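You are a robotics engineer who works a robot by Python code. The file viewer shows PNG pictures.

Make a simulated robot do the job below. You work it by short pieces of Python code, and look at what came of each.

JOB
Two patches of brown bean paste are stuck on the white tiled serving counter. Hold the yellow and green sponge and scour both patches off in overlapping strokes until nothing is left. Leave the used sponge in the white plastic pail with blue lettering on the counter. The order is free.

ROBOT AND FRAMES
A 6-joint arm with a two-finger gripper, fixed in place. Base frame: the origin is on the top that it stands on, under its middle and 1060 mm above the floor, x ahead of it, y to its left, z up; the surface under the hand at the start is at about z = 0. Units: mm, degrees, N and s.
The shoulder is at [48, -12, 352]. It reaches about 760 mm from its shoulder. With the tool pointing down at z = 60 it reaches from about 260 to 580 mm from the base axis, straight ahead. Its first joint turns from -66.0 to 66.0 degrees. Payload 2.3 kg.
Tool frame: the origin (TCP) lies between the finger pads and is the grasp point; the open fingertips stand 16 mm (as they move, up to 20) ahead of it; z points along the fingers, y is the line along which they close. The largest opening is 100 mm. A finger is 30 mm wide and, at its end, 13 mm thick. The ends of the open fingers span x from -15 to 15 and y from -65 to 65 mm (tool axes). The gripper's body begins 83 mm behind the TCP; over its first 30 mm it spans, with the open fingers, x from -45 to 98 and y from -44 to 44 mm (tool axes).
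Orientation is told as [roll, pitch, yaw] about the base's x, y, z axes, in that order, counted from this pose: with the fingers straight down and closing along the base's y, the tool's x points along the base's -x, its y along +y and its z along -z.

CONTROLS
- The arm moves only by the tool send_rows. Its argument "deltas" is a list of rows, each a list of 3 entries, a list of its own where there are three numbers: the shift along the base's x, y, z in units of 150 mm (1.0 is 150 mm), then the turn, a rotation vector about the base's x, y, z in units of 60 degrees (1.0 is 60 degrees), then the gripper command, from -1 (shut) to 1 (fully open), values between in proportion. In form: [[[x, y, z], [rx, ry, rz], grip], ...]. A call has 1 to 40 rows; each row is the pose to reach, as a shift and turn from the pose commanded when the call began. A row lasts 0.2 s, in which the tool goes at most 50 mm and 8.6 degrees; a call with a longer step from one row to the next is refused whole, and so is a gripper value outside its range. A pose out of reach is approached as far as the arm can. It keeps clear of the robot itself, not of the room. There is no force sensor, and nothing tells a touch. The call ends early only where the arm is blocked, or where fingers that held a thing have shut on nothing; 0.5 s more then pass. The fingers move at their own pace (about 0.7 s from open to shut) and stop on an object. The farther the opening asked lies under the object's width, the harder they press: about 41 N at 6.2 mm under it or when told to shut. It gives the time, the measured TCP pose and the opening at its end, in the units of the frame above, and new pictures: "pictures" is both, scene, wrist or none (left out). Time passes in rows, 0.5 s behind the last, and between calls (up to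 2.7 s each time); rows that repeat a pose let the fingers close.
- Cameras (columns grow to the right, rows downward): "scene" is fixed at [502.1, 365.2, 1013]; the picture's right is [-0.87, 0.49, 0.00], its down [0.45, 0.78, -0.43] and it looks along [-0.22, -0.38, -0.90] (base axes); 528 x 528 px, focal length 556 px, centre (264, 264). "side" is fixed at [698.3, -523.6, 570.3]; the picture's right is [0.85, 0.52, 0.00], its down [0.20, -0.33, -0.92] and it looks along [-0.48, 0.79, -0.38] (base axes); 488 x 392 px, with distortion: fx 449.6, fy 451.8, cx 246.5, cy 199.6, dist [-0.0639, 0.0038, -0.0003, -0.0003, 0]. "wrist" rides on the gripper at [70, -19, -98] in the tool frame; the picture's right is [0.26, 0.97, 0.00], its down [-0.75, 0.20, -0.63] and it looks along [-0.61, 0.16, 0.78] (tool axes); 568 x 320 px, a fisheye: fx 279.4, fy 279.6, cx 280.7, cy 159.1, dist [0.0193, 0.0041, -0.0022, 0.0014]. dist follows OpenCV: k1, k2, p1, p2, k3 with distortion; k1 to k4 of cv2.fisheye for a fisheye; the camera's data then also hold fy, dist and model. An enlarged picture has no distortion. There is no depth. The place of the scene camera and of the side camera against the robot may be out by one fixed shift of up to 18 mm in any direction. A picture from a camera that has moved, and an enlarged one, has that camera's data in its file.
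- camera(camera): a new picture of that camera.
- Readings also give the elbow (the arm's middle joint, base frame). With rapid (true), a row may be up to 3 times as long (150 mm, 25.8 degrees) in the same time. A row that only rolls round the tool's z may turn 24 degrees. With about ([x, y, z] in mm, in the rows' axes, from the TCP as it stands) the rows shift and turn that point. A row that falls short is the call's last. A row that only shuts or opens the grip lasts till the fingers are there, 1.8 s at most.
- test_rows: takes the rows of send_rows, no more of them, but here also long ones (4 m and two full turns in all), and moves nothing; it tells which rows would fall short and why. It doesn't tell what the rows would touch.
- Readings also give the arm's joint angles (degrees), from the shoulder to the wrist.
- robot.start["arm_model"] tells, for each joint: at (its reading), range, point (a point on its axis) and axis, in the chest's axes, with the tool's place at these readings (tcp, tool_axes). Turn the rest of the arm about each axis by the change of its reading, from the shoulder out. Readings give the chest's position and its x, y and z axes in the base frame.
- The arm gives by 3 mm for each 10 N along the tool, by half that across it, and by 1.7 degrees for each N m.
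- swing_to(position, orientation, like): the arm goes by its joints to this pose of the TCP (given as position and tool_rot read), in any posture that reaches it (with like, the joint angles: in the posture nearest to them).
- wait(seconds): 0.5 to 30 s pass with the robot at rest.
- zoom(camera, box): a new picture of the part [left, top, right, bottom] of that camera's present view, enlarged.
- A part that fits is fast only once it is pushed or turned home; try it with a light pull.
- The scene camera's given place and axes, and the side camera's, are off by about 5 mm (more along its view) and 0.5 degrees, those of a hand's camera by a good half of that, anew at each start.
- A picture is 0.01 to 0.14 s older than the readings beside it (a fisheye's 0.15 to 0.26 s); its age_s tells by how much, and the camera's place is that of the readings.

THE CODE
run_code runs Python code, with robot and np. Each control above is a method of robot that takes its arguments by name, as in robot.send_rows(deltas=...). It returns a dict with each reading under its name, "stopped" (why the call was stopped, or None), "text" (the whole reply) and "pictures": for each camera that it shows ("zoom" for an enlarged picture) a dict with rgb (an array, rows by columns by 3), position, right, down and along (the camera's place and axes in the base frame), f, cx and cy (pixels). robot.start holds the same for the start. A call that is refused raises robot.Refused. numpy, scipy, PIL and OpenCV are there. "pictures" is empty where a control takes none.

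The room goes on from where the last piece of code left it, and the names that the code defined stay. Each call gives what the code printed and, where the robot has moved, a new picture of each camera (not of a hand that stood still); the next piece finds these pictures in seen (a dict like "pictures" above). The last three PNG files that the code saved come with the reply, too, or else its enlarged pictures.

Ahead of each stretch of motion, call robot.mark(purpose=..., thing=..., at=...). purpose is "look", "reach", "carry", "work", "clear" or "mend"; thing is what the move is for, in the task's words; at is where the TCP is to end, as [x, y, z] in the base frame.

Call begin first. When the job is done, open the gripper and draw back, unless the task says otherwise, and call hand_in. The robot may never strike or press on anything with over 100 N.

Request:
begin()

```text
The code runs in /workdir/runs/start0.
t: 0.0
position: [320.8, -81.9, 506.4]
tool_rot: [0.0, -0.1, 0.0]
finger_gap: 100.2
joint angles: [14.4, 4.3, 0.0, 74.4, 0.1, 101.3, -14.4]
elbow: [97.4, -23.4, 645.0]
chest position: [-0.3, 0.2, 353.1]
chest axes: [[1.0, 0.0, 0.0], [0.0, 1.0, 0.0], [0.0, 0.0, 1.0]]
at 0 s; pictures: scene, wrist, side
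```

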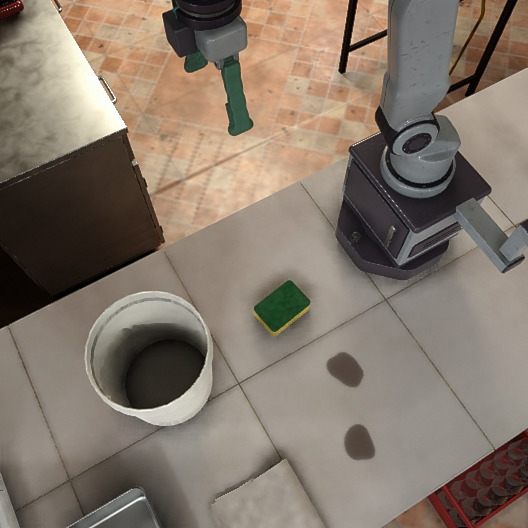

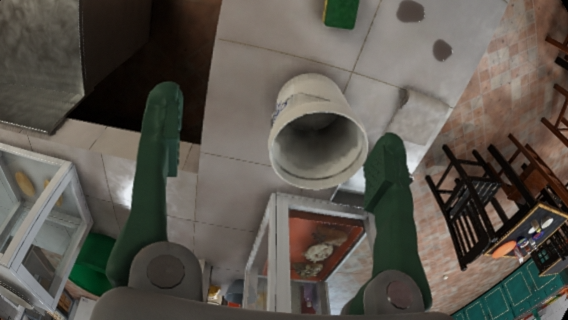

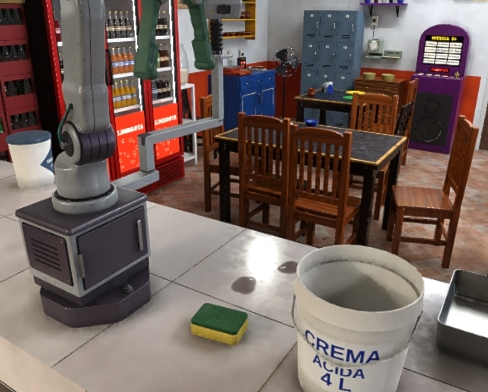

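```python
import cv2, json
from PIL import Image
S=robot.start
print(S.keys())
print(S['arm_model'])
for k,v in S['pictures'].items():
    print(k,{a:b for a,b in v.items() if a!='rgb'})
z1=robot.zoom(camera='scene',box=[240,265,330,355])
z2=robot.zoom(camera='scene',box=[290,335,430,475])
z3=robot.zoom(camera='side',box=[170,240,320,360])
for z in (z1,z2,z3):
    print({a:b for a,b in z['pictures']['zoom'].items() if a!='rgb'}, z['pictures']['zoom']['rgb'].shape)
```

```text
dict_keys(['stopped', 'text', 't', 'position', 'tool_rot', 'finger_gap', 'joint angles', 'elbow', 'chest position', 'chest axes', 'pictures', 'arm_model'])
{'at': [14.37, 4.29, 0.0, 74.42, 0.11, 101.28, -14.37], 'range': [[-64.0, 64.0], [-84.0, 118.0], [0.0, 0.0], [2.0, 147.0], [-164.0, 164.0], [-115.0, 115.0], [-172.0, 172.0]], 'point': [[0.0, 0.0, -112.0], [48.4, -12.4, 0.0], [54.9, -14.1, 88.9], [95.2, -24.4, 294.2], [164.1, -42.0, 335.0], [321.1, -82.3, 367.3], [321.1, -82.1, 304.3]], 'axis': [[0.0, 0.0, -1.0], [0.2482, 0.9687, 0.0], [0.0, 0.0, 0.0], [0.2482, 0.9687, 0.0], [0.95, -0.2434, 0.1957], [0.2478, 0.9688, 0.002], [0.0006, 0.0019, -1.0]], 'slides': [False, False, False, False, False, False, False], 'tcp': [321.2, -81.9, 154.3], 'tool_axes': [[-1.0, -0.0004, -0.0006], [-0.0004, 1.0, 0.0019], [0.0006, 0.0019, -1.0]]}
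scene {'position': array([ 502.1,  365.2, 1013. ]), 'right': array([-0.8689,  0.495 ,  0.    ]), 'down': array([ 0.4458,  0.7826, -0.4345]), 'along': array([-0.2151, -0.3776, -0.9007]), 'f': 556.3, 'cx': 264.0, 'cy': 264.0, 'age_s': 0.098}
wrist {'position': array([251.1, -99.2, 603. ]), 'right': array([-2.590e-01,  9.659e-01, -2.000e-04]), 'down': array([0.7495, 0.2011, 0.6307]), 'along': array([ 0.6093,  0.1633, -0.776 ]), 'f': 279.4, 'cx': 280.7, 'cy': 159.1, 'fy': 279.6, 'dist': array([ 0.0193,  0.0041, -0.0022,  0.0014]), 'model': 'fisheye', 'age_s': 0.232}
side {'position': array([ 698.3, -523.6,  570.3]), 'right': array([0.8545, 0.5194, 0.    ]), 'down': array([ 0.1979, -0.3256, -0.9246]), 'along': array([-0.4802,  0.79  , -0.3811]), 'f': 449.6, 'cx': 246.5, 'cy': 199.6, 'fy': 451.8, 'dist': array([-0.0639,  0.0038, -0.0003, -0.0003,  0.    ]), 'model': 'radial', 'age_s': 0.065}
{'position': array([ 502.1,  365.2, 1013. ]), 'right': array([-0.8689,  0.495 ,  0.    ]), 'down': array([ 0.4458,  0.7826, -0.4345]), 'along': array([-0.2151, -0.3776, -0.9007]), 'f': 3263.4, 'cx': 140.8, 'cy': -5.9, 'age_s': 0.098} (528, 528, 3)
{'position': array([ 502.1,  365.2, 1013. ]), 'right': array([-0.8689,  0.495 ,  0.    ]), 'down': array([ 0.4458,  0.7826, -0.4345]), 'along': array([-0.2151, -0.3776, -0.9007]), 'f': 2097.9, 'cx': -98.1, 'cy': -267.8, 'age_s': 0.098} (528, 528, 3)
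{'position': array([ 698.3, -523.6,  570.3]), 'right': array([0.8545, 0.5194, 0.    ]), 'down': array([ 0.1979, -0.3256, -0.9246]), 'along': array([-0.4802,  0.79  , -0.3811]), 'f': 1448.1, 'cx': 248.6, 'cy': -128.8, 'age_s': 0.065} (392, 488, 3)
at 0 s; pictures: 002_zoom.png, 003_zoom.png, 004_zoom.png
```

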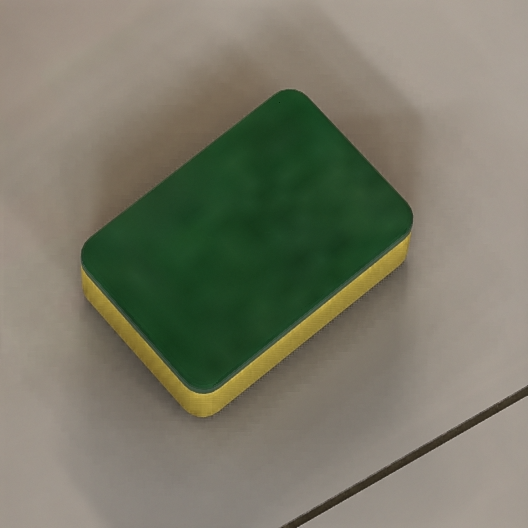

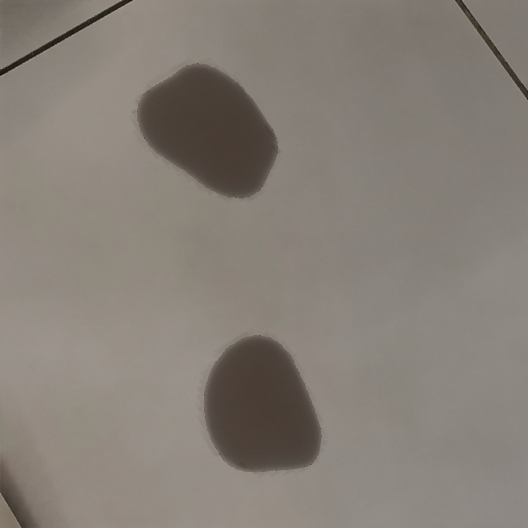

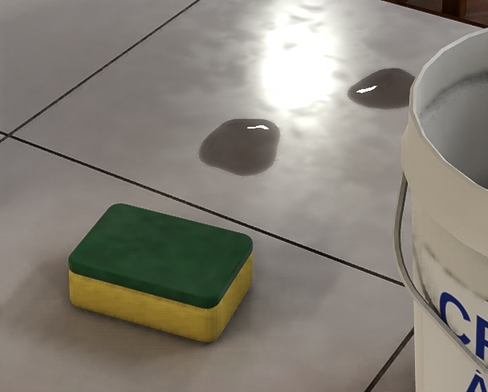

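```python
def ray(c,u,v):
    fx=c['f']; fy=c.get('fy',fx)
    K=np.array([[fx,0,c['cx']],[0,fy,c['cy']],[0,0,1.]])
    m=c.get('model')
    p=np.array([[[u,v]]],float)
    if m=='fisheye':
        q=cv2.fisheye.undistortPoints(p,K,np.array(c['dist'],float).reshape(4,1))[0,0]
    elif m=='radial':
        q=cv2.undistortPoints(p,K,np.array(c['dist'],float))[0,0]
    else:
        q=np.array([(u-c['cx'])/fx,(v-c['cy'])/fy])
    d=q[0]*np.array(c['right'])+q[1]*np.array(c['down'])+np.array(c['along'])
    return np.array(c['position'],float),d/np.linalg.norm(d)
def hit(c,u,v,z=0):
    o,d=ray(c,u,v); return o+d*(z-o[2])/d[2]
def tri(*obs):
    A=np.zeros((3,3));b=np.zeros(3);rs=[]
    for c,u,v in obs:
        o,d=ray(c,u,v);M=np.eye(3)-np.outer(d,d);A+=M;b+=M@o;rs.append((o,M))
    p=np.linalg.solve(A,b)
    return p,[round(float(np.linalg.norm(M@(p-o))),1) for o,M in rs]
def proj(c,p):
    q=np.array(p,float)-c['position']; q=np.array([q@c['right'],q@c['down'],q@c['along']])
    fx=c['f']; fy=c.get('fy',fx)
    K=np.array([[fx,0,c['cx']],[0,fy,c['cy']],[0,0,1.]])
    m=c.get('model')
    if m=='fisheye':
        return cv2.fisheye.projectPoints(q.reshape(1,1,3),np.zeros(3),np.zeros(3),K,np.array(c['dist'],float).reshape(4,1))[0][0,0]
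    return cv2.projectPoints(q.reshape(1,1,3),np.zeros(3),np.zeros(3),K,np.array(c['dist'],float) if m=='radial' else np.zeros(5))[0][0,0]
np.set_printoptions(precision=1,suppress=True)
Z1,Z2,Z3=[z['pictures']['zoom'] for z in (z1,z2,z3)]
SC,WR,SD=[S['pictures'][k] for k in ('scene','wrist','side')]
print('patch1',tri((Z2,207,130),(Z3,240,146)),hit(Z2,207,130),hit(Z3,240,146),hit(WR,410,11))
print('patch2',tri((Z2,262,406),(Z3,385,89)),hit(Z2,262,406),hit(Z3,385,89),hit(WR,441.5,50))
print('tile cross',tri((SC,386,299),(Z3,6,136)),hit(SC,386,299),hit(Z3,6,136))
print('tile cross2',hit(SC,239,383),hit(WR,353,72))
for a,b in [((291,83),(113,200)),((418,218),(258,235)),((203,398),(215,302)),((75,255),(64,262))]:
    print(hit(Z1,*a,30))
for b in [(113,200),(258,235),(215,302),(64,262)]:
    print(hit(Z3,*b,30))
zw=robot.zoom(camera='wrist',box=[300,0,470,100])
z4=robot.zoom(camera='scene',box=[70,275,230,435])
z5=robot.zoom(camera='side',box=[270,232,470,392])
```

```text
patch1 (array([243.6, 206.2,  10.2]), [3.7, 3.7]) [237.3 203.2   0. ] [239.5 219.4   0. ] [248.5 192.7   0. ]
patch2 (array([294.2, 327. ,  10.2]), [5.3, 5.3]) [286.8 325.    0. ] [292.7 342.5   0. ] [300.2 312.2   0. ]
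tile cross (array([ 98.1, 129.7,  12. ]), [3.4, 3.4]) [ 89.9 125.3   0. ] [ 89.7 143.4   0. ]
tile cross2 [419.8 128.2   0. ] [430.4 122.1   0. ]
[240.4   6.   30. ]
[229.2  67.4  30. ]
[320.3  85.8  30. ]
[331.9  23.7  30. ]
[227.3  86.5  30. ]
[324.  103.2  30. ]
[335.   37.2  30. ]
[239.3  21.2  30. ]
at 0 s; pictures: 005_zoom.png, 006_zoom.png, 007_zoom.png
```

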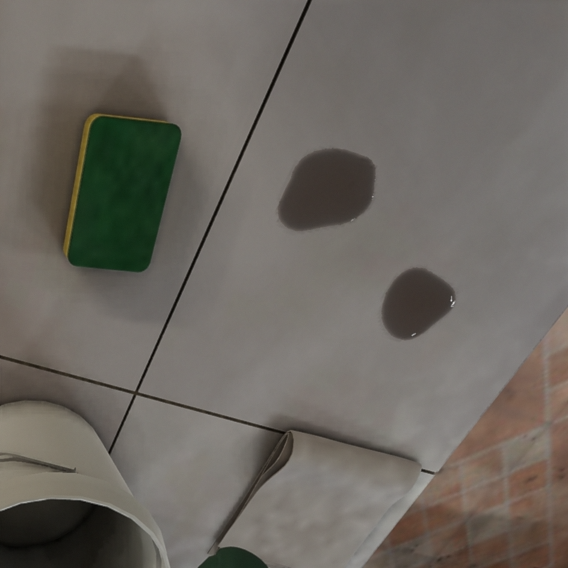

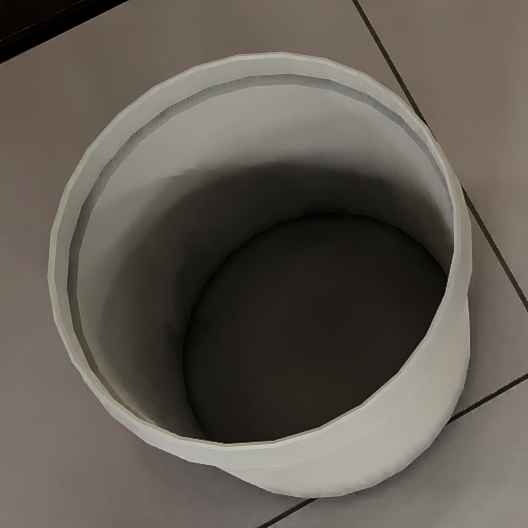

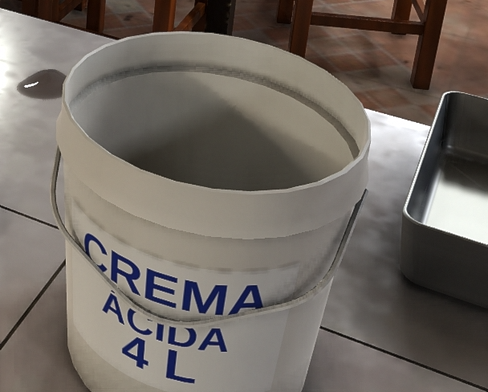

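```python
ZW,Z4,Z5=[z['pictures']['zoom'] for z in (zw,z4,z5)]
def green_rect(c,z):
    im=c['rgb'].astype(int)
    m=((im[...,1]>im[...,0]+12)&(im[...,1]>im[...,2]+5)).astype(np.uint8)
    m=cv2.morphologyEx(m,cv2.MORPH_OPEN,np.ones((3,3)))
    cs,_=cv2.findContours(m,cv2.RETR_EXTERNAL,cv2.CHAIN_APPROX_NONE)
    k=max(cs,key=cv2.contourArea)[:,0]
    P=np.array([hit(c,u,v,z)[:2] for u,v in k],np.float32)
    return cv2.minAreaRect(P)
for c in (Z1,Z3,ZW): print(green_rect(c,30), green_rect(c,40))
def blob(c,seed,z=0,thr=None):
    g=cv2.GaussianBlur(c['rgb'].mean(2).astype(np.float32),(0,0),1)
    v=g[seed[1],seed[0]]
    m=(g<v+(thr or 20)).astype(np.uint8)
    n,l=cv2.connectedComponents(m)
    m=(l==l[seed[1],seed[0]]).astype(np.uint8)
    cs,_=cv2.findContours(m,cv2.RETR_EXTERNAL,cv2.CHAIN_APPROX_NONE)
    k=max(cs,key=cv2.contourArea)[:,0]
    return np.array([hit(c,u,v,z)[:2] for u,v in k],np.float32)
B={}
for n,c,s in [('w1',ZW,(328,188)),('w2',ZW,(415,300)),('s1',Z2,(207,130)),('s2',Z2,(262,406))]:
    P=blob(c,s);B[n]=P;M=cv2.moments(P);print(n,P.min(0),P.max(0),M['m10']/M['m00'],M['m01']/M['m00'])
print('cloth',hit(ZW,290,431),hit(ZW,421,463),hit(ZW,210,552),hit(SC,286,459),hit(SC,213,500))
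print('cross',hit(ZW,136,392),'edge',hit(ZW,438,473),hit(ZW,566,310))
rimS=[(272,53),(180,76),(110,128),(65,190),(49,275),(65,345),(100,393),(220,447),(300,437),(390,378),(445,295),(458,215),(425,125),(360,73)]
rimD=[(64,90),(90,53),(170,32),(250,39),(330,68),(370,122),(345,171),(260,193),(170,183),(100,147)]
rimW=[(269,150),(280,122),(320,108),(358,120),(368,148),(350,178),(315,189),(283,178)]
def circ(P):
    A=np.c_[2*P,np.ones(len(P))];s=np.linalg.lstsq(A,(P**2).sum(1),rcond=None)[0];r=np.sqrt(s[2]+s[0]**2+s[1]**2)
    return s[:2],round(r,1),round(np.std(np.linalg.norm(P-s[:2],axis=1)),1)
for z in (170,180,190,200,210):
    print(z,[circ(np.array([hit(c,u,v,z)[:2] for u,v in r])) for c,r in ((Z4,rimS),(Z5,rimD),(WR,rimW))])
z6=robot.zoom(camera='scene',box=[150,20,280,150])
z7=robot.zoom(camera='side',box=[115,0,245,104])
z8=robot.zoom(camera='scene',box=[325,105,505,285])
```

```text
((280.7015075683594, 45.758853912353516), (95.16215515136719, 65.21405792236328), 10.271615982055664) ((282.9537658691406, 49.00850296020508), (94.1940689086914, 64.55065155029297), 10.27157974243164)
((283.0216979980469, 58.37355422973633), (98.46044921875, 71.17440032958984), 8.934330940246582) ((290.707763671875, 47.60224914550781), (96.63810729980469, 69.8570785522461), 8.934326171875)
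((292.58941650390625, 39.210411071777344), (92.85162353515625, 63.66638946533203), 10.044782638549805) ((291.8653564453125, 36.79487228393555), (91.23115539550781, 62.5552864074707), 10.044783592224121)
w1 [224.1 164.8] [277.5 230.6] 249.33890480687435 195.36719630478012
w2 [277.5 286.6] [326.9 344. ] 300.7285764649408 314.23288758286947
s1 [210.3 172.5] [264.3 239.3] 235.9392959427233 203.59425585705202
s2 [264.1 296.3] [313.9 355.4] 287.6722820000994 325.1402613294245
cloth [427.2 276.5   0. ] [423.2 417.7   0. ] [569.8 270.7   0. ] [412.4 284.7   0. ] [552.2 280.3   0. ]
cross [430.3 120.9   0. ] edge [428.  441.1   0. ] [272.2 440.    0. ]
170 [(array([532.4,  48. ]), np.float64(96.4), np.float64(0.9)), (array([526.2, 125.6]), np.float64(105.0), np.float64(1.4)), (array([554.9,  60.7]), np.float64(100.5), np.float64(1.8))]
180 [(array([532.1,  51.8]), np.float64(95.2), np.float64(0.9)), (array([530.5, 109.3]), np.float64(102.4), np.float64(1.3)), (array([547.9,  57.1]), np.float64(98.2), np.float64(1.7))]
190 [(array([531.7,  55.5]), np.float64(94.1), np.float64(0.9)), (array([534.8,  93.1]), np.float64(99.8), np.float64(1.3)), (array([540.9,  53.4]), np.float64(95.9), np.float64(1.7))]
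200 [(array([531.4,  59.3]), np.float64(92.9), np.float64(0.8)), (array([539.1,  76.9]), np.float64(97.1), np.float64(1.3)), (array([533.9,  49.7]), np.float64(93.6), np.float64(1.6))]
210 [(array([531.,  63.]), np.float64(91.8), np.float64(0.8)), (array([543.4,  60.7]), np.float64(94.5), np.float64(1.2)), (array([526.9,  46. ]), np.float64(91.2), np.float64(1.6))]
at 0 s; pictures: 008_zoom.png, 009_zoom.png, 010_zoom.png
```

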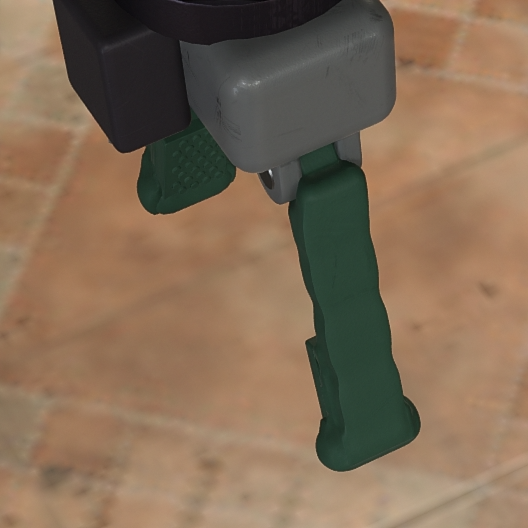

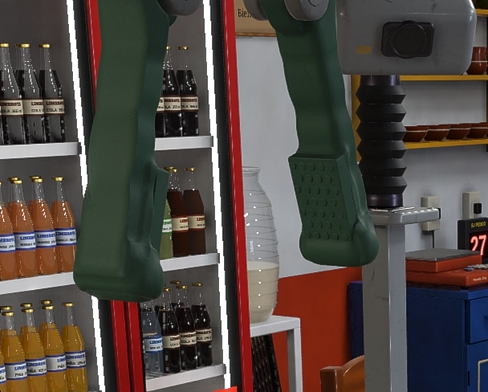

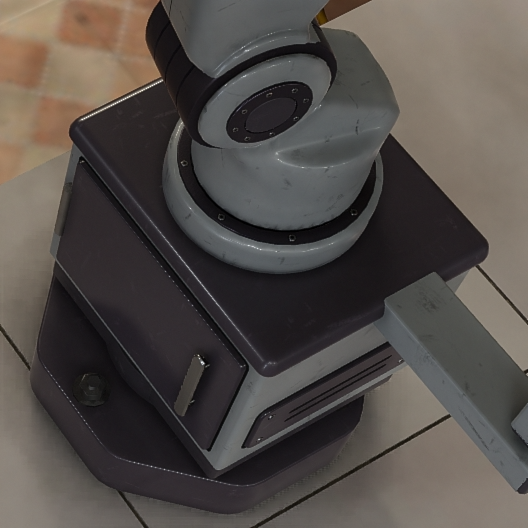

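```python
from scipy.spatial.transform import Rotation as Rot
Z6,Z7,Z8=[z['pictures']['zoom'] for z in (z6,z7,z8)]
print(tri((Z6,369,443),(Z7,339,263)), 'expected', [320.8,-81.9+58.5,490.4])
print(tri((Z6,188,185),(Z7,118,294)), 'expected', [320.8,-81.9-58.5,490.4])
sh=np.array([7,-10,-10.])
def shifted(c,s=None):
    d=dict(c);d['position']=c['position']+(sh if s is None else s);return d
for c in (Z1,Z3): print(green_rect(shifted(c),30))
# sponge height from side view: near corner top (212,299), bottom (211,342)
pb=hit(shifted(Z3),210,342,0);print(pb)
for h in (20,22,24,26,28,30,32,34,36): print(h,proj(shifted(Z3),[pb[0],pb[1],h]))
z9=robot.zoom(camera='side',box=[180,290,262,356])
p0=np.array(S['position'])
for tgt,yaw in [([291,38,24],10),([249,195,24],10),([220,160,24],10),([200,150,24],10),([300,350,24],10),([541,52,260],10),([541,52,100],10),([541,52,50],10)]:
    r=robot.test_rows(deltas=[[list((np.array(tgt)-p0)/150),[0,0,yaw/60],1]])
    print(tgt,r['text'])
```

```text
(array([318.9, -11.4, 502. ]), [1.4, 1.4]) expected [320.8, -23.400000000000006, 490.4]
(array([ 318.1, -126.2,  502.2]), [0.2, 0.2]) expected [320.8, -140.4, 490.4]
((289.9537658691406, 39.00849914550781), (94.1940689086914, 64.55065155029297), 10.27157974243164)
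((297.707763671875, 37.60224151611328), (96.63810729980469, 69.85708618164062), 8.93432903289795)
[344.8  17.3   0. ]
20 [209.6 313.7]
22 [209.6 310.9]
24 [209.6 308. ]
26 [209.5 305.1]
28 [209.5 302.2]
30 [209.4 299.3]
32 [209.4 296.4]
34 [209.4 293.5]
36 [209.3 290.6]
[291, 38, 24] every row is in reach
[249, 195, 24] every row is in reach
[220, 160, 24] every row is in reach
[200, 150, 24] would fall short: row 1 (row 1: joint 3 at its end (1 is at the shoulder); short by 195.0 mm and 4.0 degrees; another posture of the arm reaches the last pose)
[300, 350, 24] every row is in reach
[541, 52, 260] every row is in reach
[541, 52, 100] every row is in reach
[541, 52, 50] every row is in reach
at 0 s; pictures: scene, wrist, side, 011_zoom.png
```

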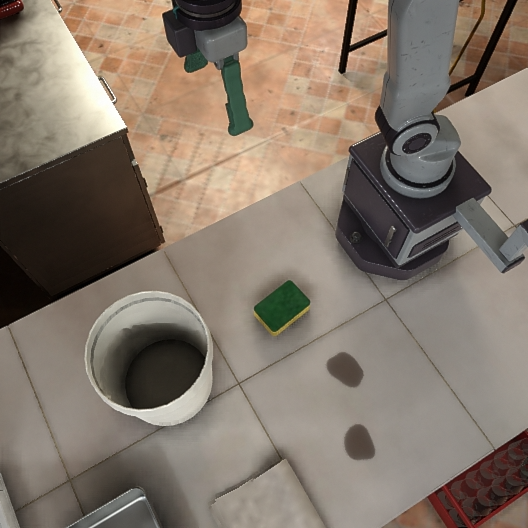

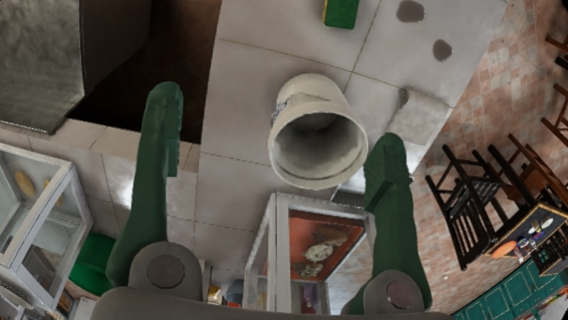

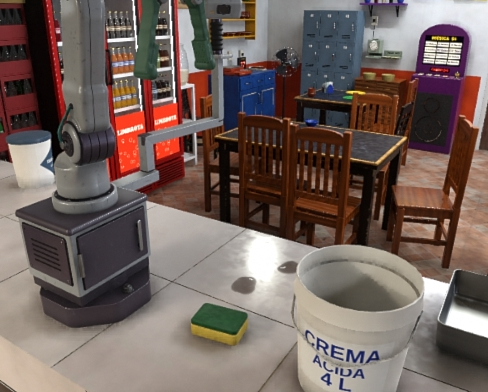

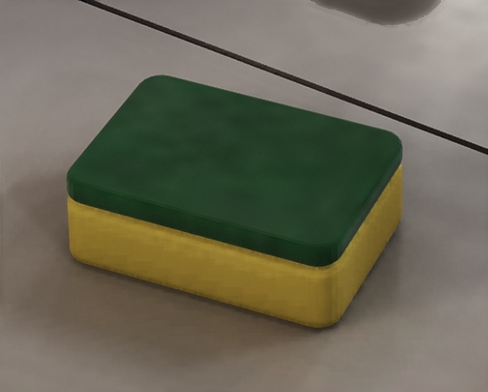

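```python
cmd={'p':np.array(S['position'],float),'R':Rot.identity(),'g':1.0}
def Ryaw(y): return Rot.from_euler('z',y,degrees=True)
def mkrows(poses):
    return [[[float(x) for x in (np.array(p)-cmd['p'])/150],[float(x) for x in (R*cmd['R'].inv()).as_rotvec(degrees=True)/60],float(g)] for p,R,g in poses]
def send(poses,pictures='none'):
    r=robot.send_rows(deltas=mkrows(poses),pictures=pictures)
    cmd['p']=np.array(poses[-1][0],float);cmd['R']=poses[-1][1];cmd['g']=poses[-1][2]
    print('cmd',cmd['p'],'->',r['position'],r['tool_rot'],'gap',r['finger_gap'],'t',r['t'],'stopped',r['stopped'])
    return r
def ease(n): 
    t=np.arange(1,n+1)/n; return t*t*(3-2*t)
def line(p,R,g,n,frm=None):
    p0,R0,g0=frm or (cmd['p'],cmd['R'],cmd['g'])
    rv=(R*R0.inv()).as_rotvec()
    return [(np.array(p0)+(np.array(p)-p0)*s,Rot.from_rotvec(rv*s)*R0,g) for s in ease(n)]
robot.mark(purpose='reach',thing='yellow and green sponge',at=[291,38,28])
r=send(line([291,38,95],Ryaw(10.1),1,14))
print(r['text'])
za=robot.zoom(camera='wrist',box=[150,0,420,220])
zb=robot.zoom(camera='side',box=[150,225,310,353])
```

```text
cmd [291.  38.  95.] -> [290.8, 37.1, 94.6] [0.0, 0.2, 10.2] gap 100.2 t 3.2 stopped None
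t: 3.2
position: [290.8, 37.1, 94.6]
tool_rot: [0.0, 0.2, 10.2]
finger_gap: 100.2
joint angles: [-7.3, 43.2, 0.0, 137.9, 0.9, -1.0, -3.8]
elbow: [271.0, 35.7, 552.3]
joints allow a turn about the tool's z of: [200.0, -210.0]
chest position: [-0.3, 0.2, 353.1]
chest axes: [[1.0, 0.0, 0.0], [0.0, 1.0, 0.0], [0.0, 0.0, 1.0]]
at 3 s; pictures: scene, wrist, side, 022_zoom.png, 023_zoom.png
```

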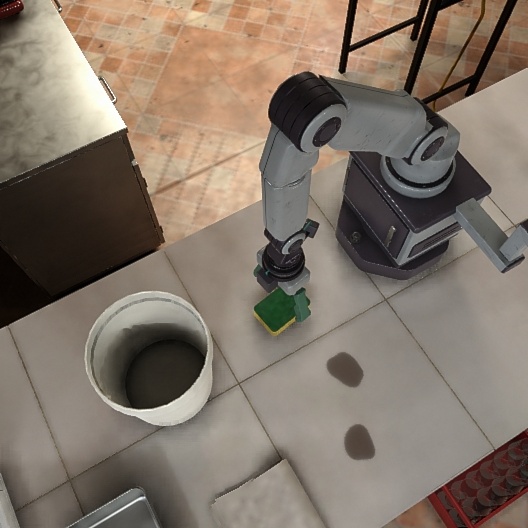

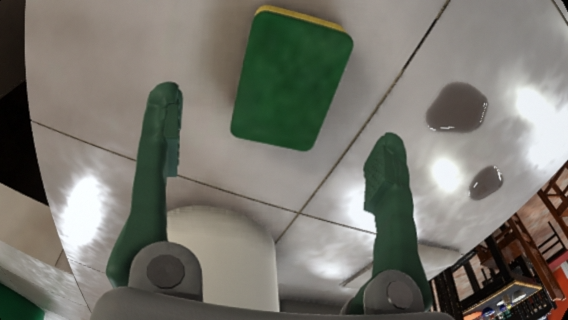

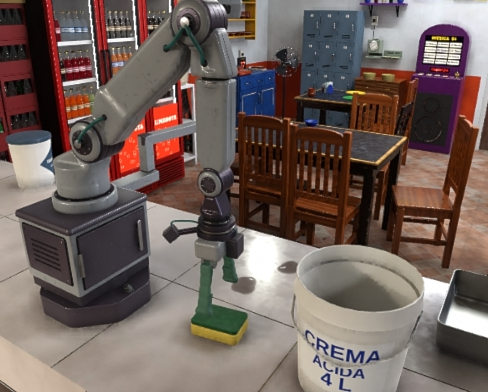

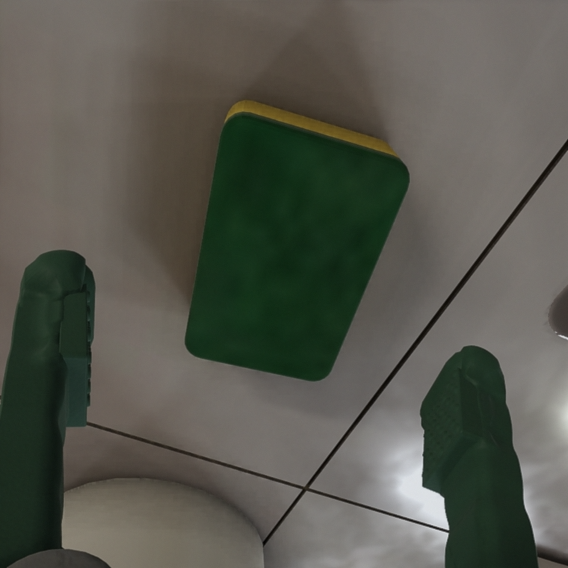

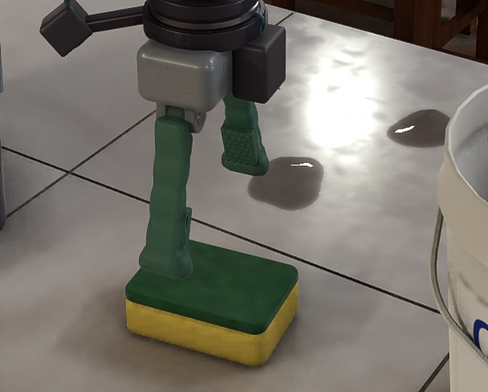

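```python
ZA,ZB=[z['pictures']['zoom'] for z in (za,zb)]
for z in (28,30,32,34): print(z,green_rect(ZA,z))
print('cross',tri((ZA,305,488),(ZW,136,392)),hit(ZA,305,488))
zc=robot.zoom(camera='wrist',box=[400,70,540,210]);ZC=zc['pictures']['zoom']
zd=robot.zoom(camera='scene',box=[240,255,330,345]);ZD=zd['pictures']['zoom']
P=np.array([290.8,37.1,94.6]);ey=Ryaw(10.2).apply([0,1,0])
for s in (1,-1):
    q=P+s*58.5*ey-[0,0,16]
    print(q,proj(shifted(ZB),q),proj(shifted(ZD),q))
```

```text
28 ((290.70672607421875, 44.497806549072266), (90.5942153930664, 61.7038688659668), 10.309282302856445)
30 ((289.9034118652344, 44.061519622802734), (89.49009704589844, 60.95185470581055), 10.309281349182129)
32 ((289.1001892089844, 43.62522888183594), (88.38594818115234, 60.199825286865234), 10.309285163879395)
34 ((288.2969665527344, 43.18893051147461), (87.28180694580078, 59.447776794433594), 10.309285163879395)
cross (array([432.7, 126.6,  -9.7]), [2.2, 2.2]) [422.7 123.2   0. ]
[280.4  94.7  78.6] [237.9 165.4] [372.9 371.9]
[301.2 -20.5  78.6] [157.7 268.5] [123.9 100.7]
at 3 s; pictures: 025_zoom.png, 026_zoom.png
```

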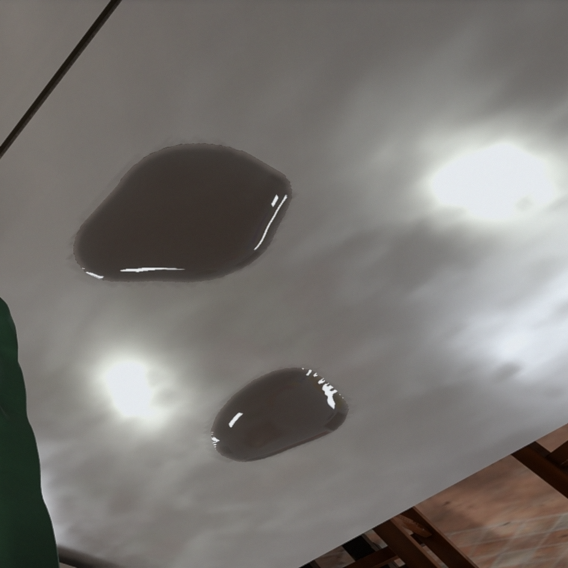

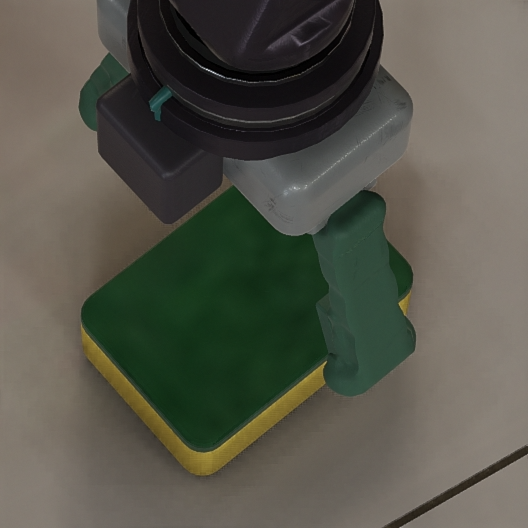

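```python
robot.mark(purpose='reach',thing='yellow and green sponge',at=[290,42,29])
R10=Ryaw(10.2)
ps=line([290.3,42.3,29],R10,1,5)
ps+= [(ps[-1][0],R10,-1)]
r=send(ps)
ze=robot.zoom(camera='side',box=[170,270,280,358]);ZE=ze['pictures']['zoom']
zf=robot.zoom(camera='wrist',box=[150,0,420,240]);ZF=zf['pictures']['zoom']
```

```text
cmd [290.3  42.3  29. ] -> [290.4, 40.4, 29.9] [0.0, 0.1, 10.2] gap 14.8 t 6.8 stopped None
at 7 s; pictures: scene, wrist, side, 028_zoom.png, 029_zoom.png
```

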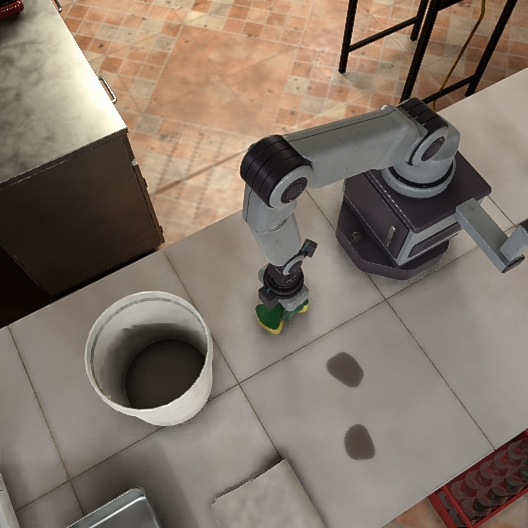

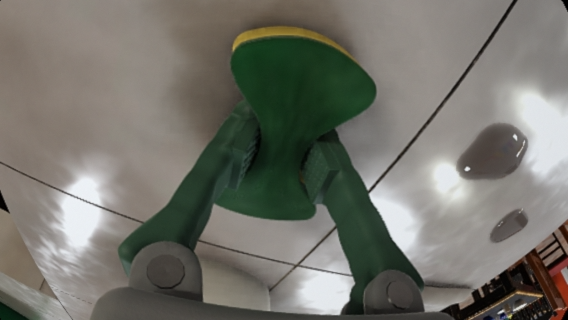

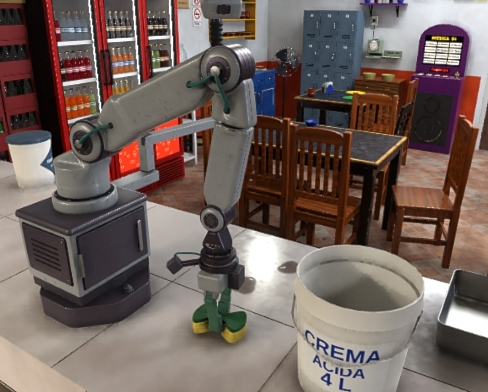

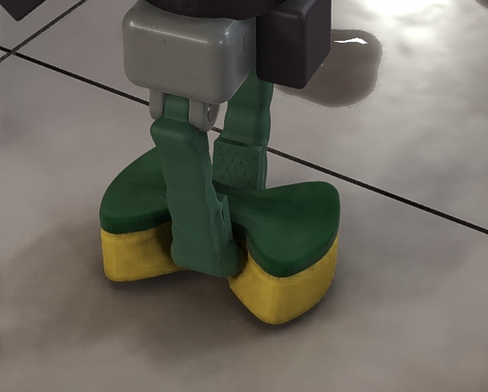

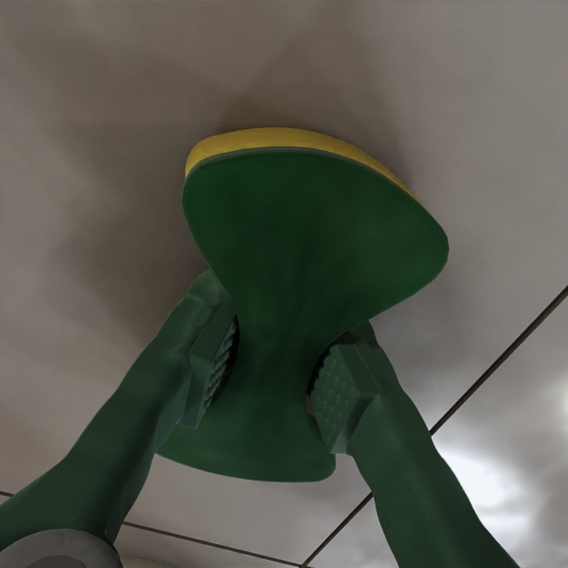

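```python
from scipy.interpolate import CubicSpline
ex=R10.apply([1,0,0]);ey=R10.apply([0,1,0])
C1=np.array([246.5,197,0.]);C2=np.array([297.5,317,0.])
for n,c,s,C in [('1',ZC,(185,212),C1),('s1',shifted(Z2),(207,130),C1),('s2',shifted(Z2),(262,406),C2)]:
    P=blob(c,s)-C[:2]; Q=np.c_[P@ex[:2],P@ey[:2]];print(n,Q.min(0),Q.max(0))
def W(C,a,b,z): return C+a*ex+b*ey+[0,0,z]
def bez(P,n):
    P=[np.array(p,float) for p in P];out=[]
    for s in ease(n):
        Q=P
        while len(Q)>1: Q=[a+(b-a)*s for a,b in zip(Q,Q[1:])]
        out.append(Q[0])
    return out
st=W(C1,32,-26,24.5)
print(robot.test_rows(deltas=mkrows([(st,R10,-1),(W(C1,-32,-26,24),R10,-1)]))['text'])
robot.mark(purpose='carry',thing='yellow and green sponge',at=[float(x) for x in st])
ps=[(p,R10,-1) for p in bez([cmd['p'],cmd['p']+[0,0,40],st+[0,0,45],st],10)]
r=send(ps);print(r['joint angles'])
zg=robot.zoom(camera='side',box=[205,235,315,323])
zh=robot.zoom(camera='scene',box=[280,315,380,415])
```

```text
1 [-23.6 -33.6] [26.1 31.6]
s1 [-26.8 -33.6] [24.7 33.5]
s2 [-26.3 -28.6] [26.1 29.4]
every row is in reach
cmd [282.6 177.1  24.5] -> [283.8, 177.3, 26.0] [0.0, 0.0, 10.0] gap 23.1 t 9.3 stopped None
[-32.2, 59.0, 0.0, 123.4, 1.3, -2.4, 20.8]
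at 9 s; pictures: scene, wrist, side, 033_zoom.png, 034_zoom.png
```

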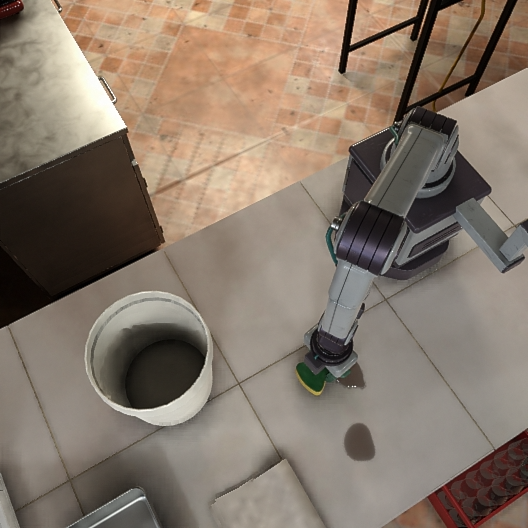

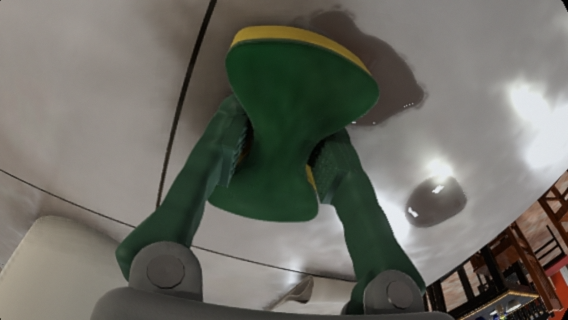

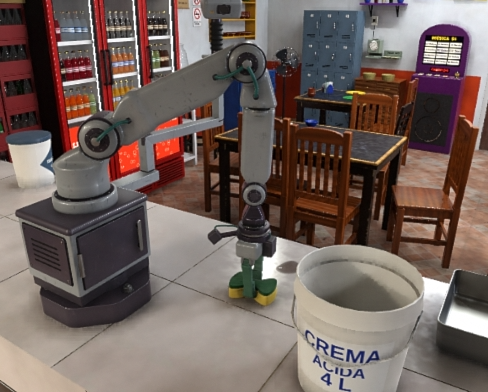

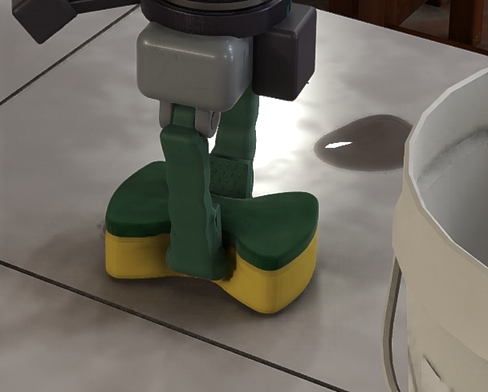

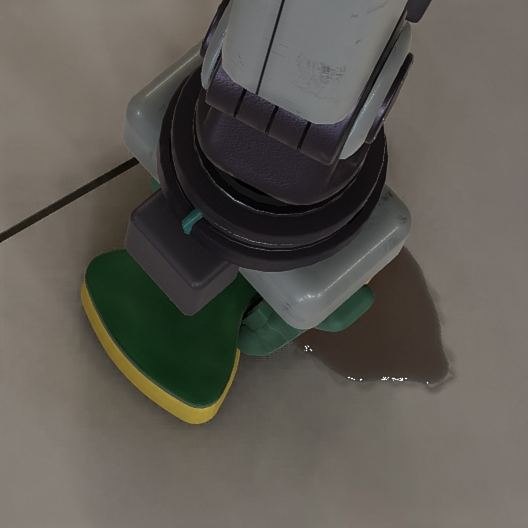

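```python
def zig(C,a0,a1,b0,b1,ns,z,k=3):
    ps=[]
    for i in range(1,ns*k+1):
        s=(1-np.cos(np.pi*i/k))/2
        ps.append((W(C,a0+(a1-a0)*s,b0+(b1-b0)*i/(ns*k),z),R10,-1))
    return ps
ps=zig(C1,32,-32,-26,38,12,23.5)
print(robot.test_rows(deltas=mkrows(ps))['text'])
robot.mark(purpose='work',thing='first patch of brown bean paste',at=[float(x) for x in ps[-1][0]])
r=send(ps);print(r['joint angles'])
zg=robot.zoom(camera='side',box=[195,235,305,323])
zh=robot.zoom(camera='wrist',box=[130,0,430,240])
```

```text
every row is in reach
cmd [271.3 240.1  23.5] -> [271.5, 240.2, 23.6] [0.1, 0.1, 10.4] gap 14.9 t 17.1 stopped None
[-41.4, 60.0, 0.0, 116.4, 2.4, 3.6, 28.8]
at 17 s; pictures: scene, wrist, side, 038_zoom.png, 039_zoom.png
```

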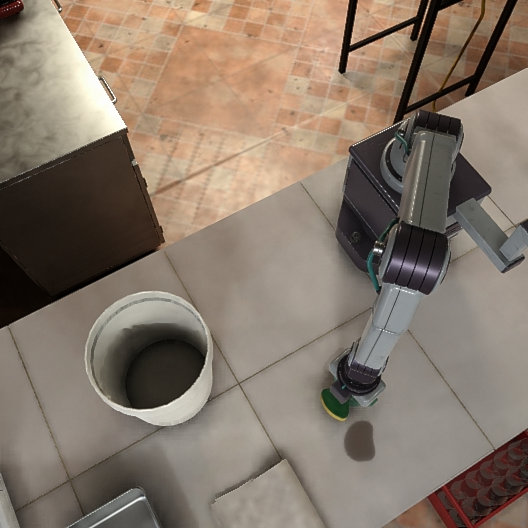

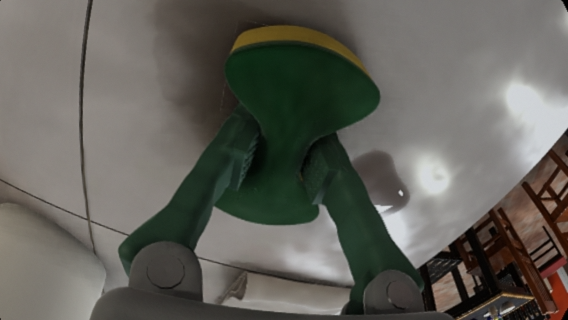

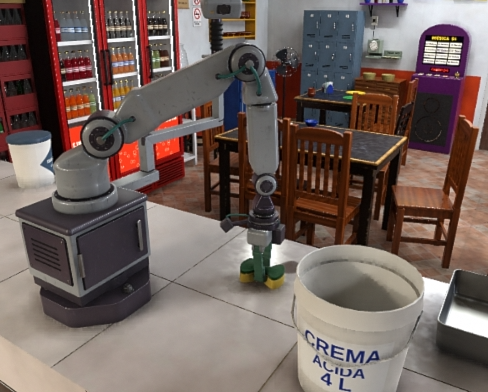

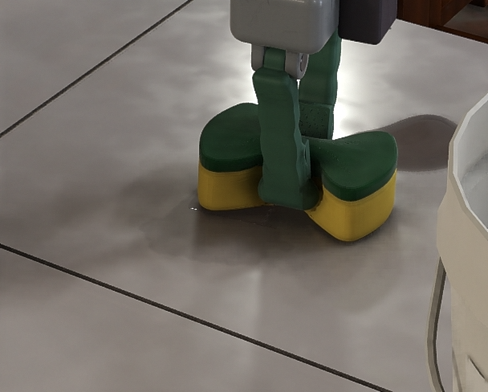

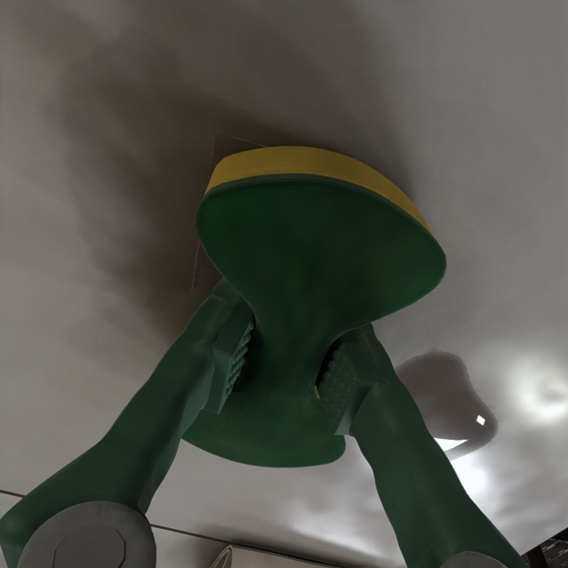

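```python
def enh(z,name,lo=None,hi=None):
    im=z['pictures']['zoom']['rgb'].astype(float)
    l=np.percentile(im,2) if lo is None else lo;h=np.percentile(im,98) if hi is None else hi
    Image.fromarray(np.clip((im-l)/(h-l)*255,0,255).astype(np.uint8)).resize((im.shape[1]*3//2,im.shape[0]*3//2),Image.LANCZOS).save(name)
enh(robot.zoom(camera='scene',box=[285,335,425,475]),'a.png',40,170)
enh(robot.zoom(camera='side',box=[205,255,285,319]),'b.png',40,200)
enh(robot.zoom(camera='wrist',box=[110,0,290,180]),'c.png',10,120)
```

```text
at 17 s; pictures: a.png, b.png, c.png
```

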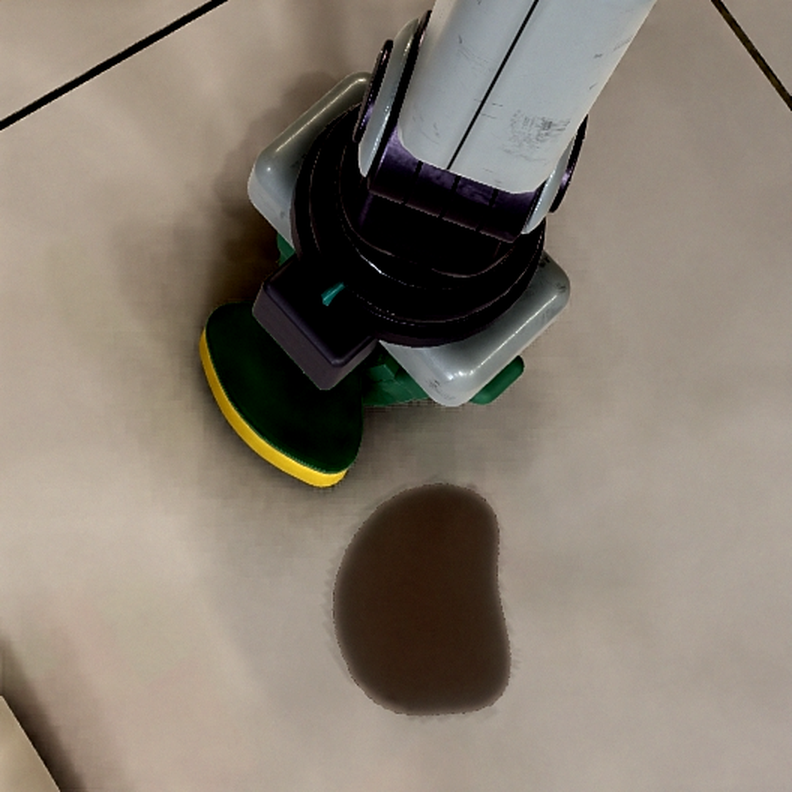

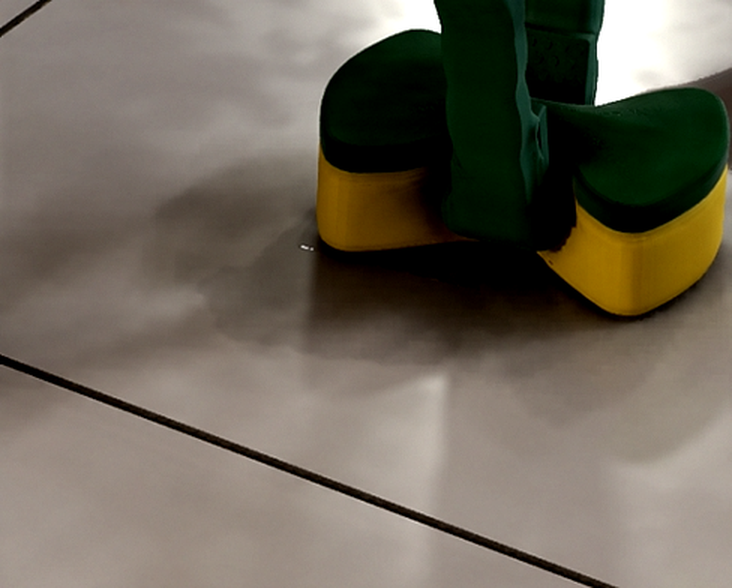

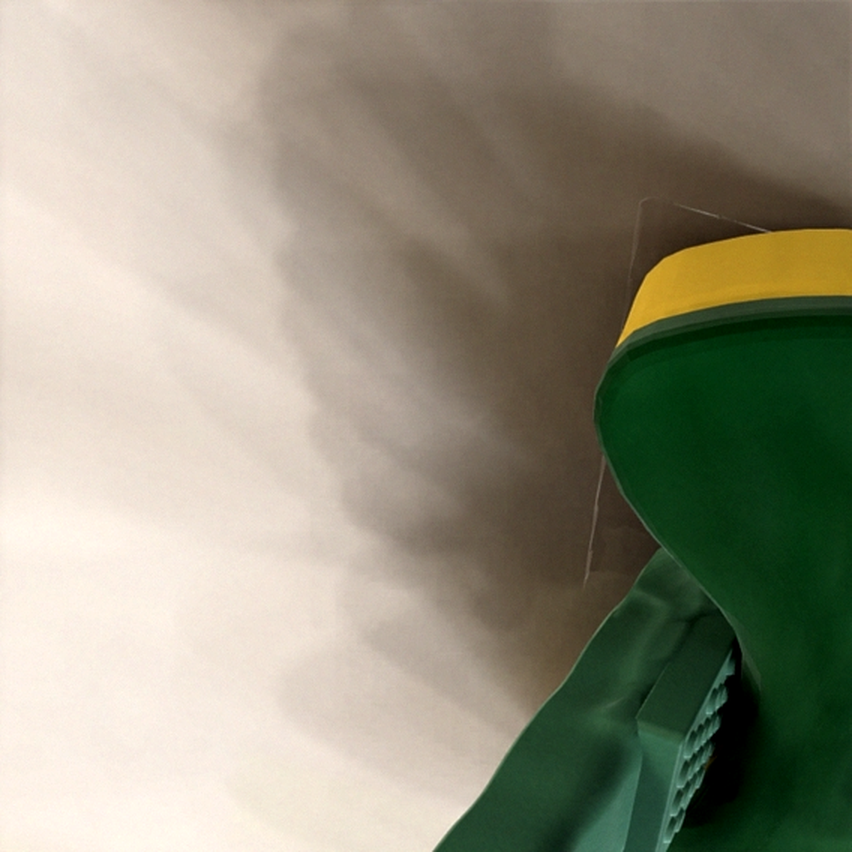

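```python
st=W(C2,32,-30,23.5)
robot.mark(purpose='carry',thing='yellow and green sponge',at=[float(x) for x in st])
ps=[(p,R10,-1) for p in bez([cmd['p'],cmd['p']+[0,0,28],st+[0,0,30],st],7)]
r=send(ps);print(r['joint angles'])
enh(robot.zoom(camera='scene',box=[285,335,425,475]),'a.png',40,170)
enh(robot.zoom(camera='side',box=[195,240,305,328]),'b.png',40,220)
enh(robot.zoom(camera='wrist',box=[60,0,330,180]),'c.png',10,140)
```

```text
cmd [334.3 293.1  23.5] -> [334.8, 294.3, 25.7] [0.1, 0.0, 10.4] gap 14.9 t 18.9 stopped None
[-41.2, 64.9, 0.0, 93.2, 0.4, 21.8, 30.6]
at 19 s; pictures: scene, wrist, side, a.png, b.png, c.png
```

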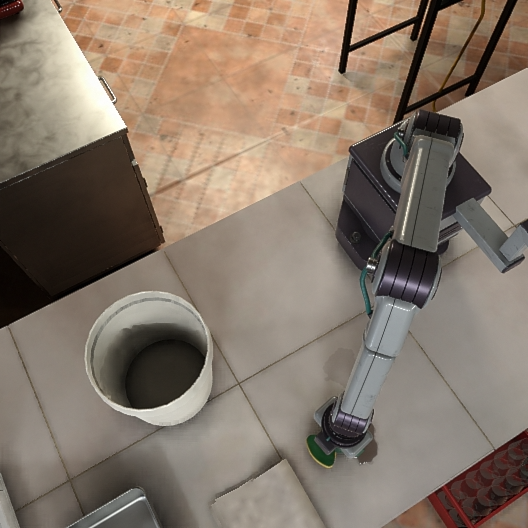

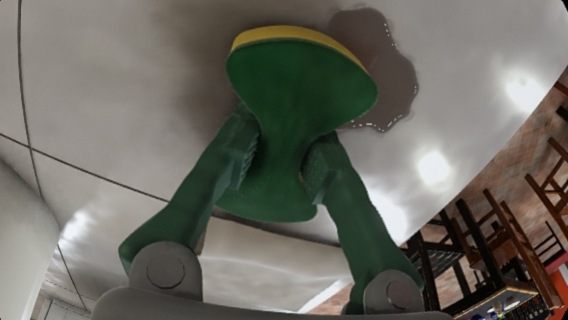

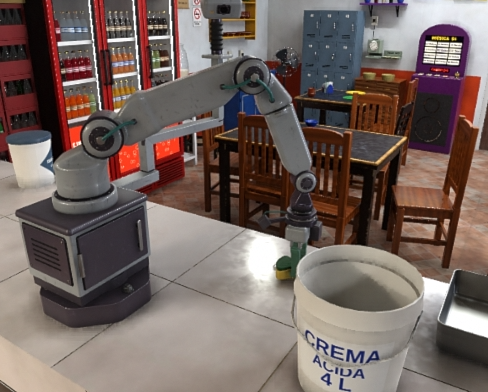

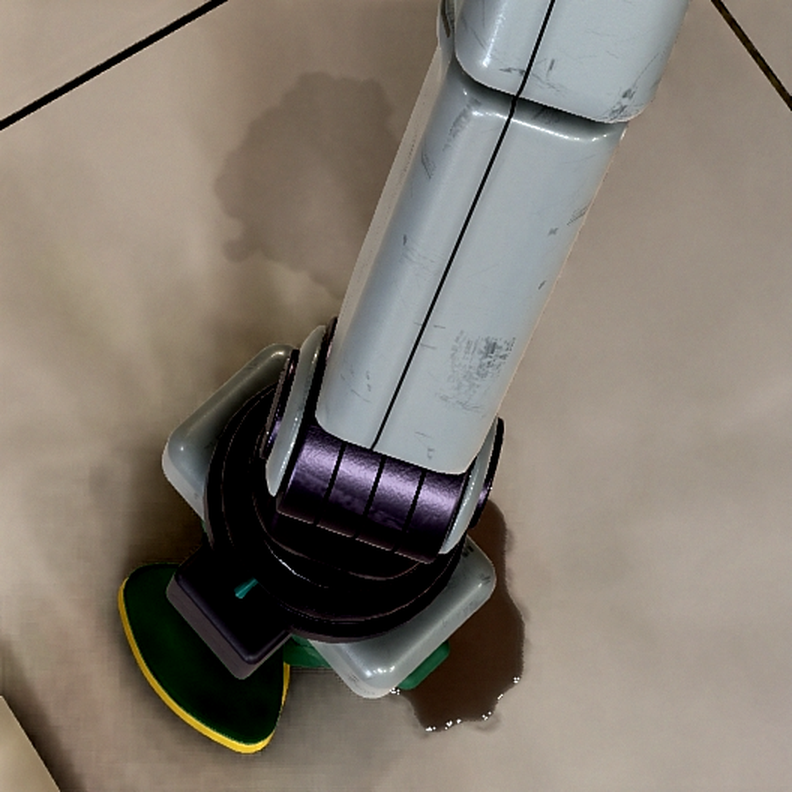

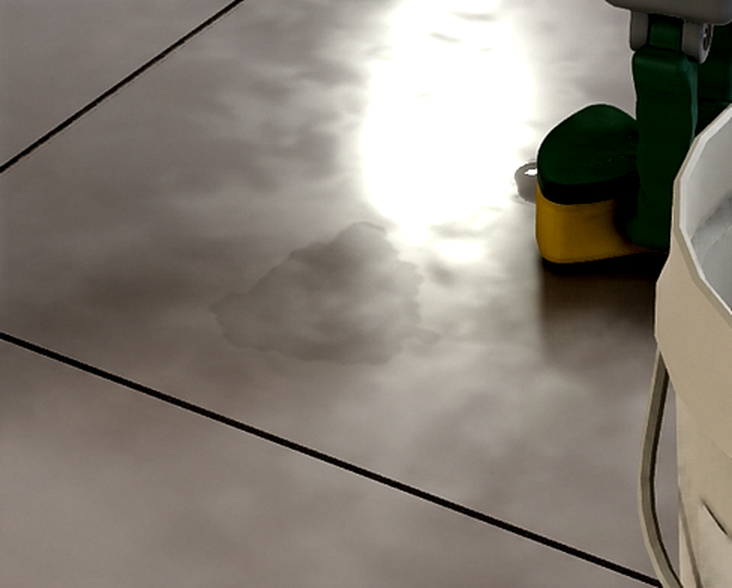

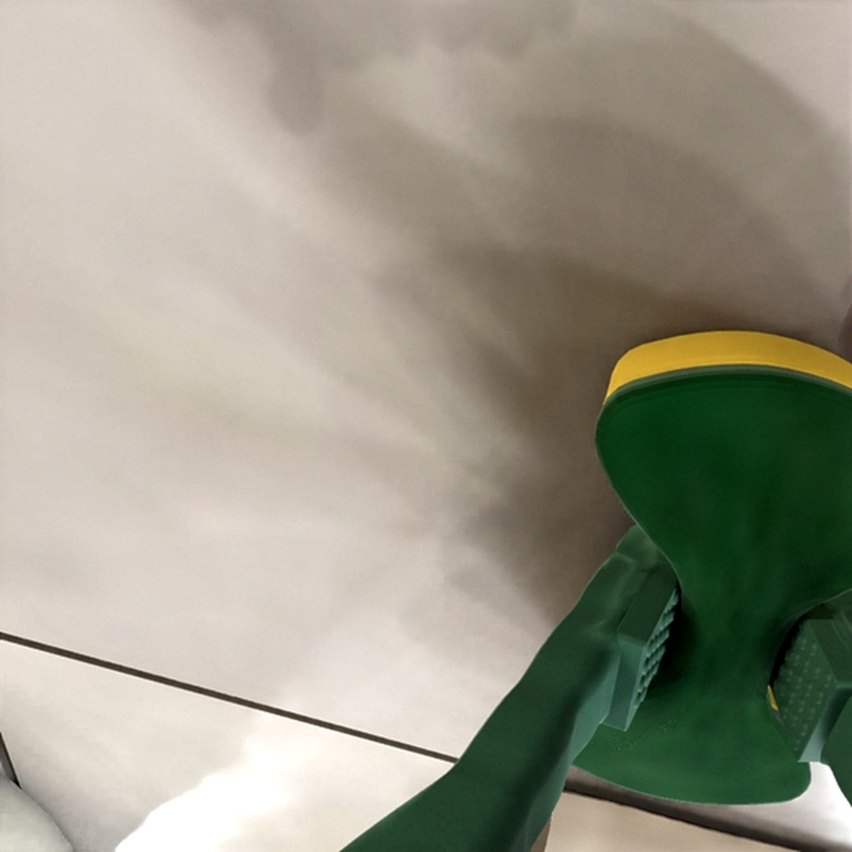

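```python
F1=robot.zoom(camera='scene',box=[290,335,430,475])['pictures']['zoom']
F1s=robot.zoom(camera='side',box=[170,240,320,360])['pictures']['zoom']
ps=zig(C2,32,-32,-30,36,12,23.2)
robot.mark(purpose='work',thing='second patch of brown bean paste',at=[float(x) for x in ps[-1][0]])
r=send(ps)
ps=zig(C2,32,-32,36,-40,13,23.2)
robot.mark(purpose='work',thing='second patch of brown bean paste',at=[float(x) for x in ps[-1][0]])
r=send(ps);print(r['joint angles'])
enh(robot.zoom(camera='scene',box=[285,335,425,475]),'a.png',40,170)
enh(robot.zoom(camera='side',box=[205,235,315,323]),'b.png',20,220)
enh(robot.zoom(camera='wrist',box=[200,0,500,260]),'c.png',10,200)
```

```text
cmd [322.6 358.1  23.2] -> [322.7, 358.2, 23.7] [0.2, 0.1, 10.4] gap 14.9 t 26.5 stopped None
cmd [273.1 272.   23.2] -> [274.5, 272.1, 23.5] [0.3, -0.3, 10.4] gap 14.9 t 34.7 stopped None
[-44.8, 61.0, 0.0, 110.4, 0.8, 8.1, 33.7]
at 35 s; pictures: scene, wrist, side, a.png, b.png, c.png
```

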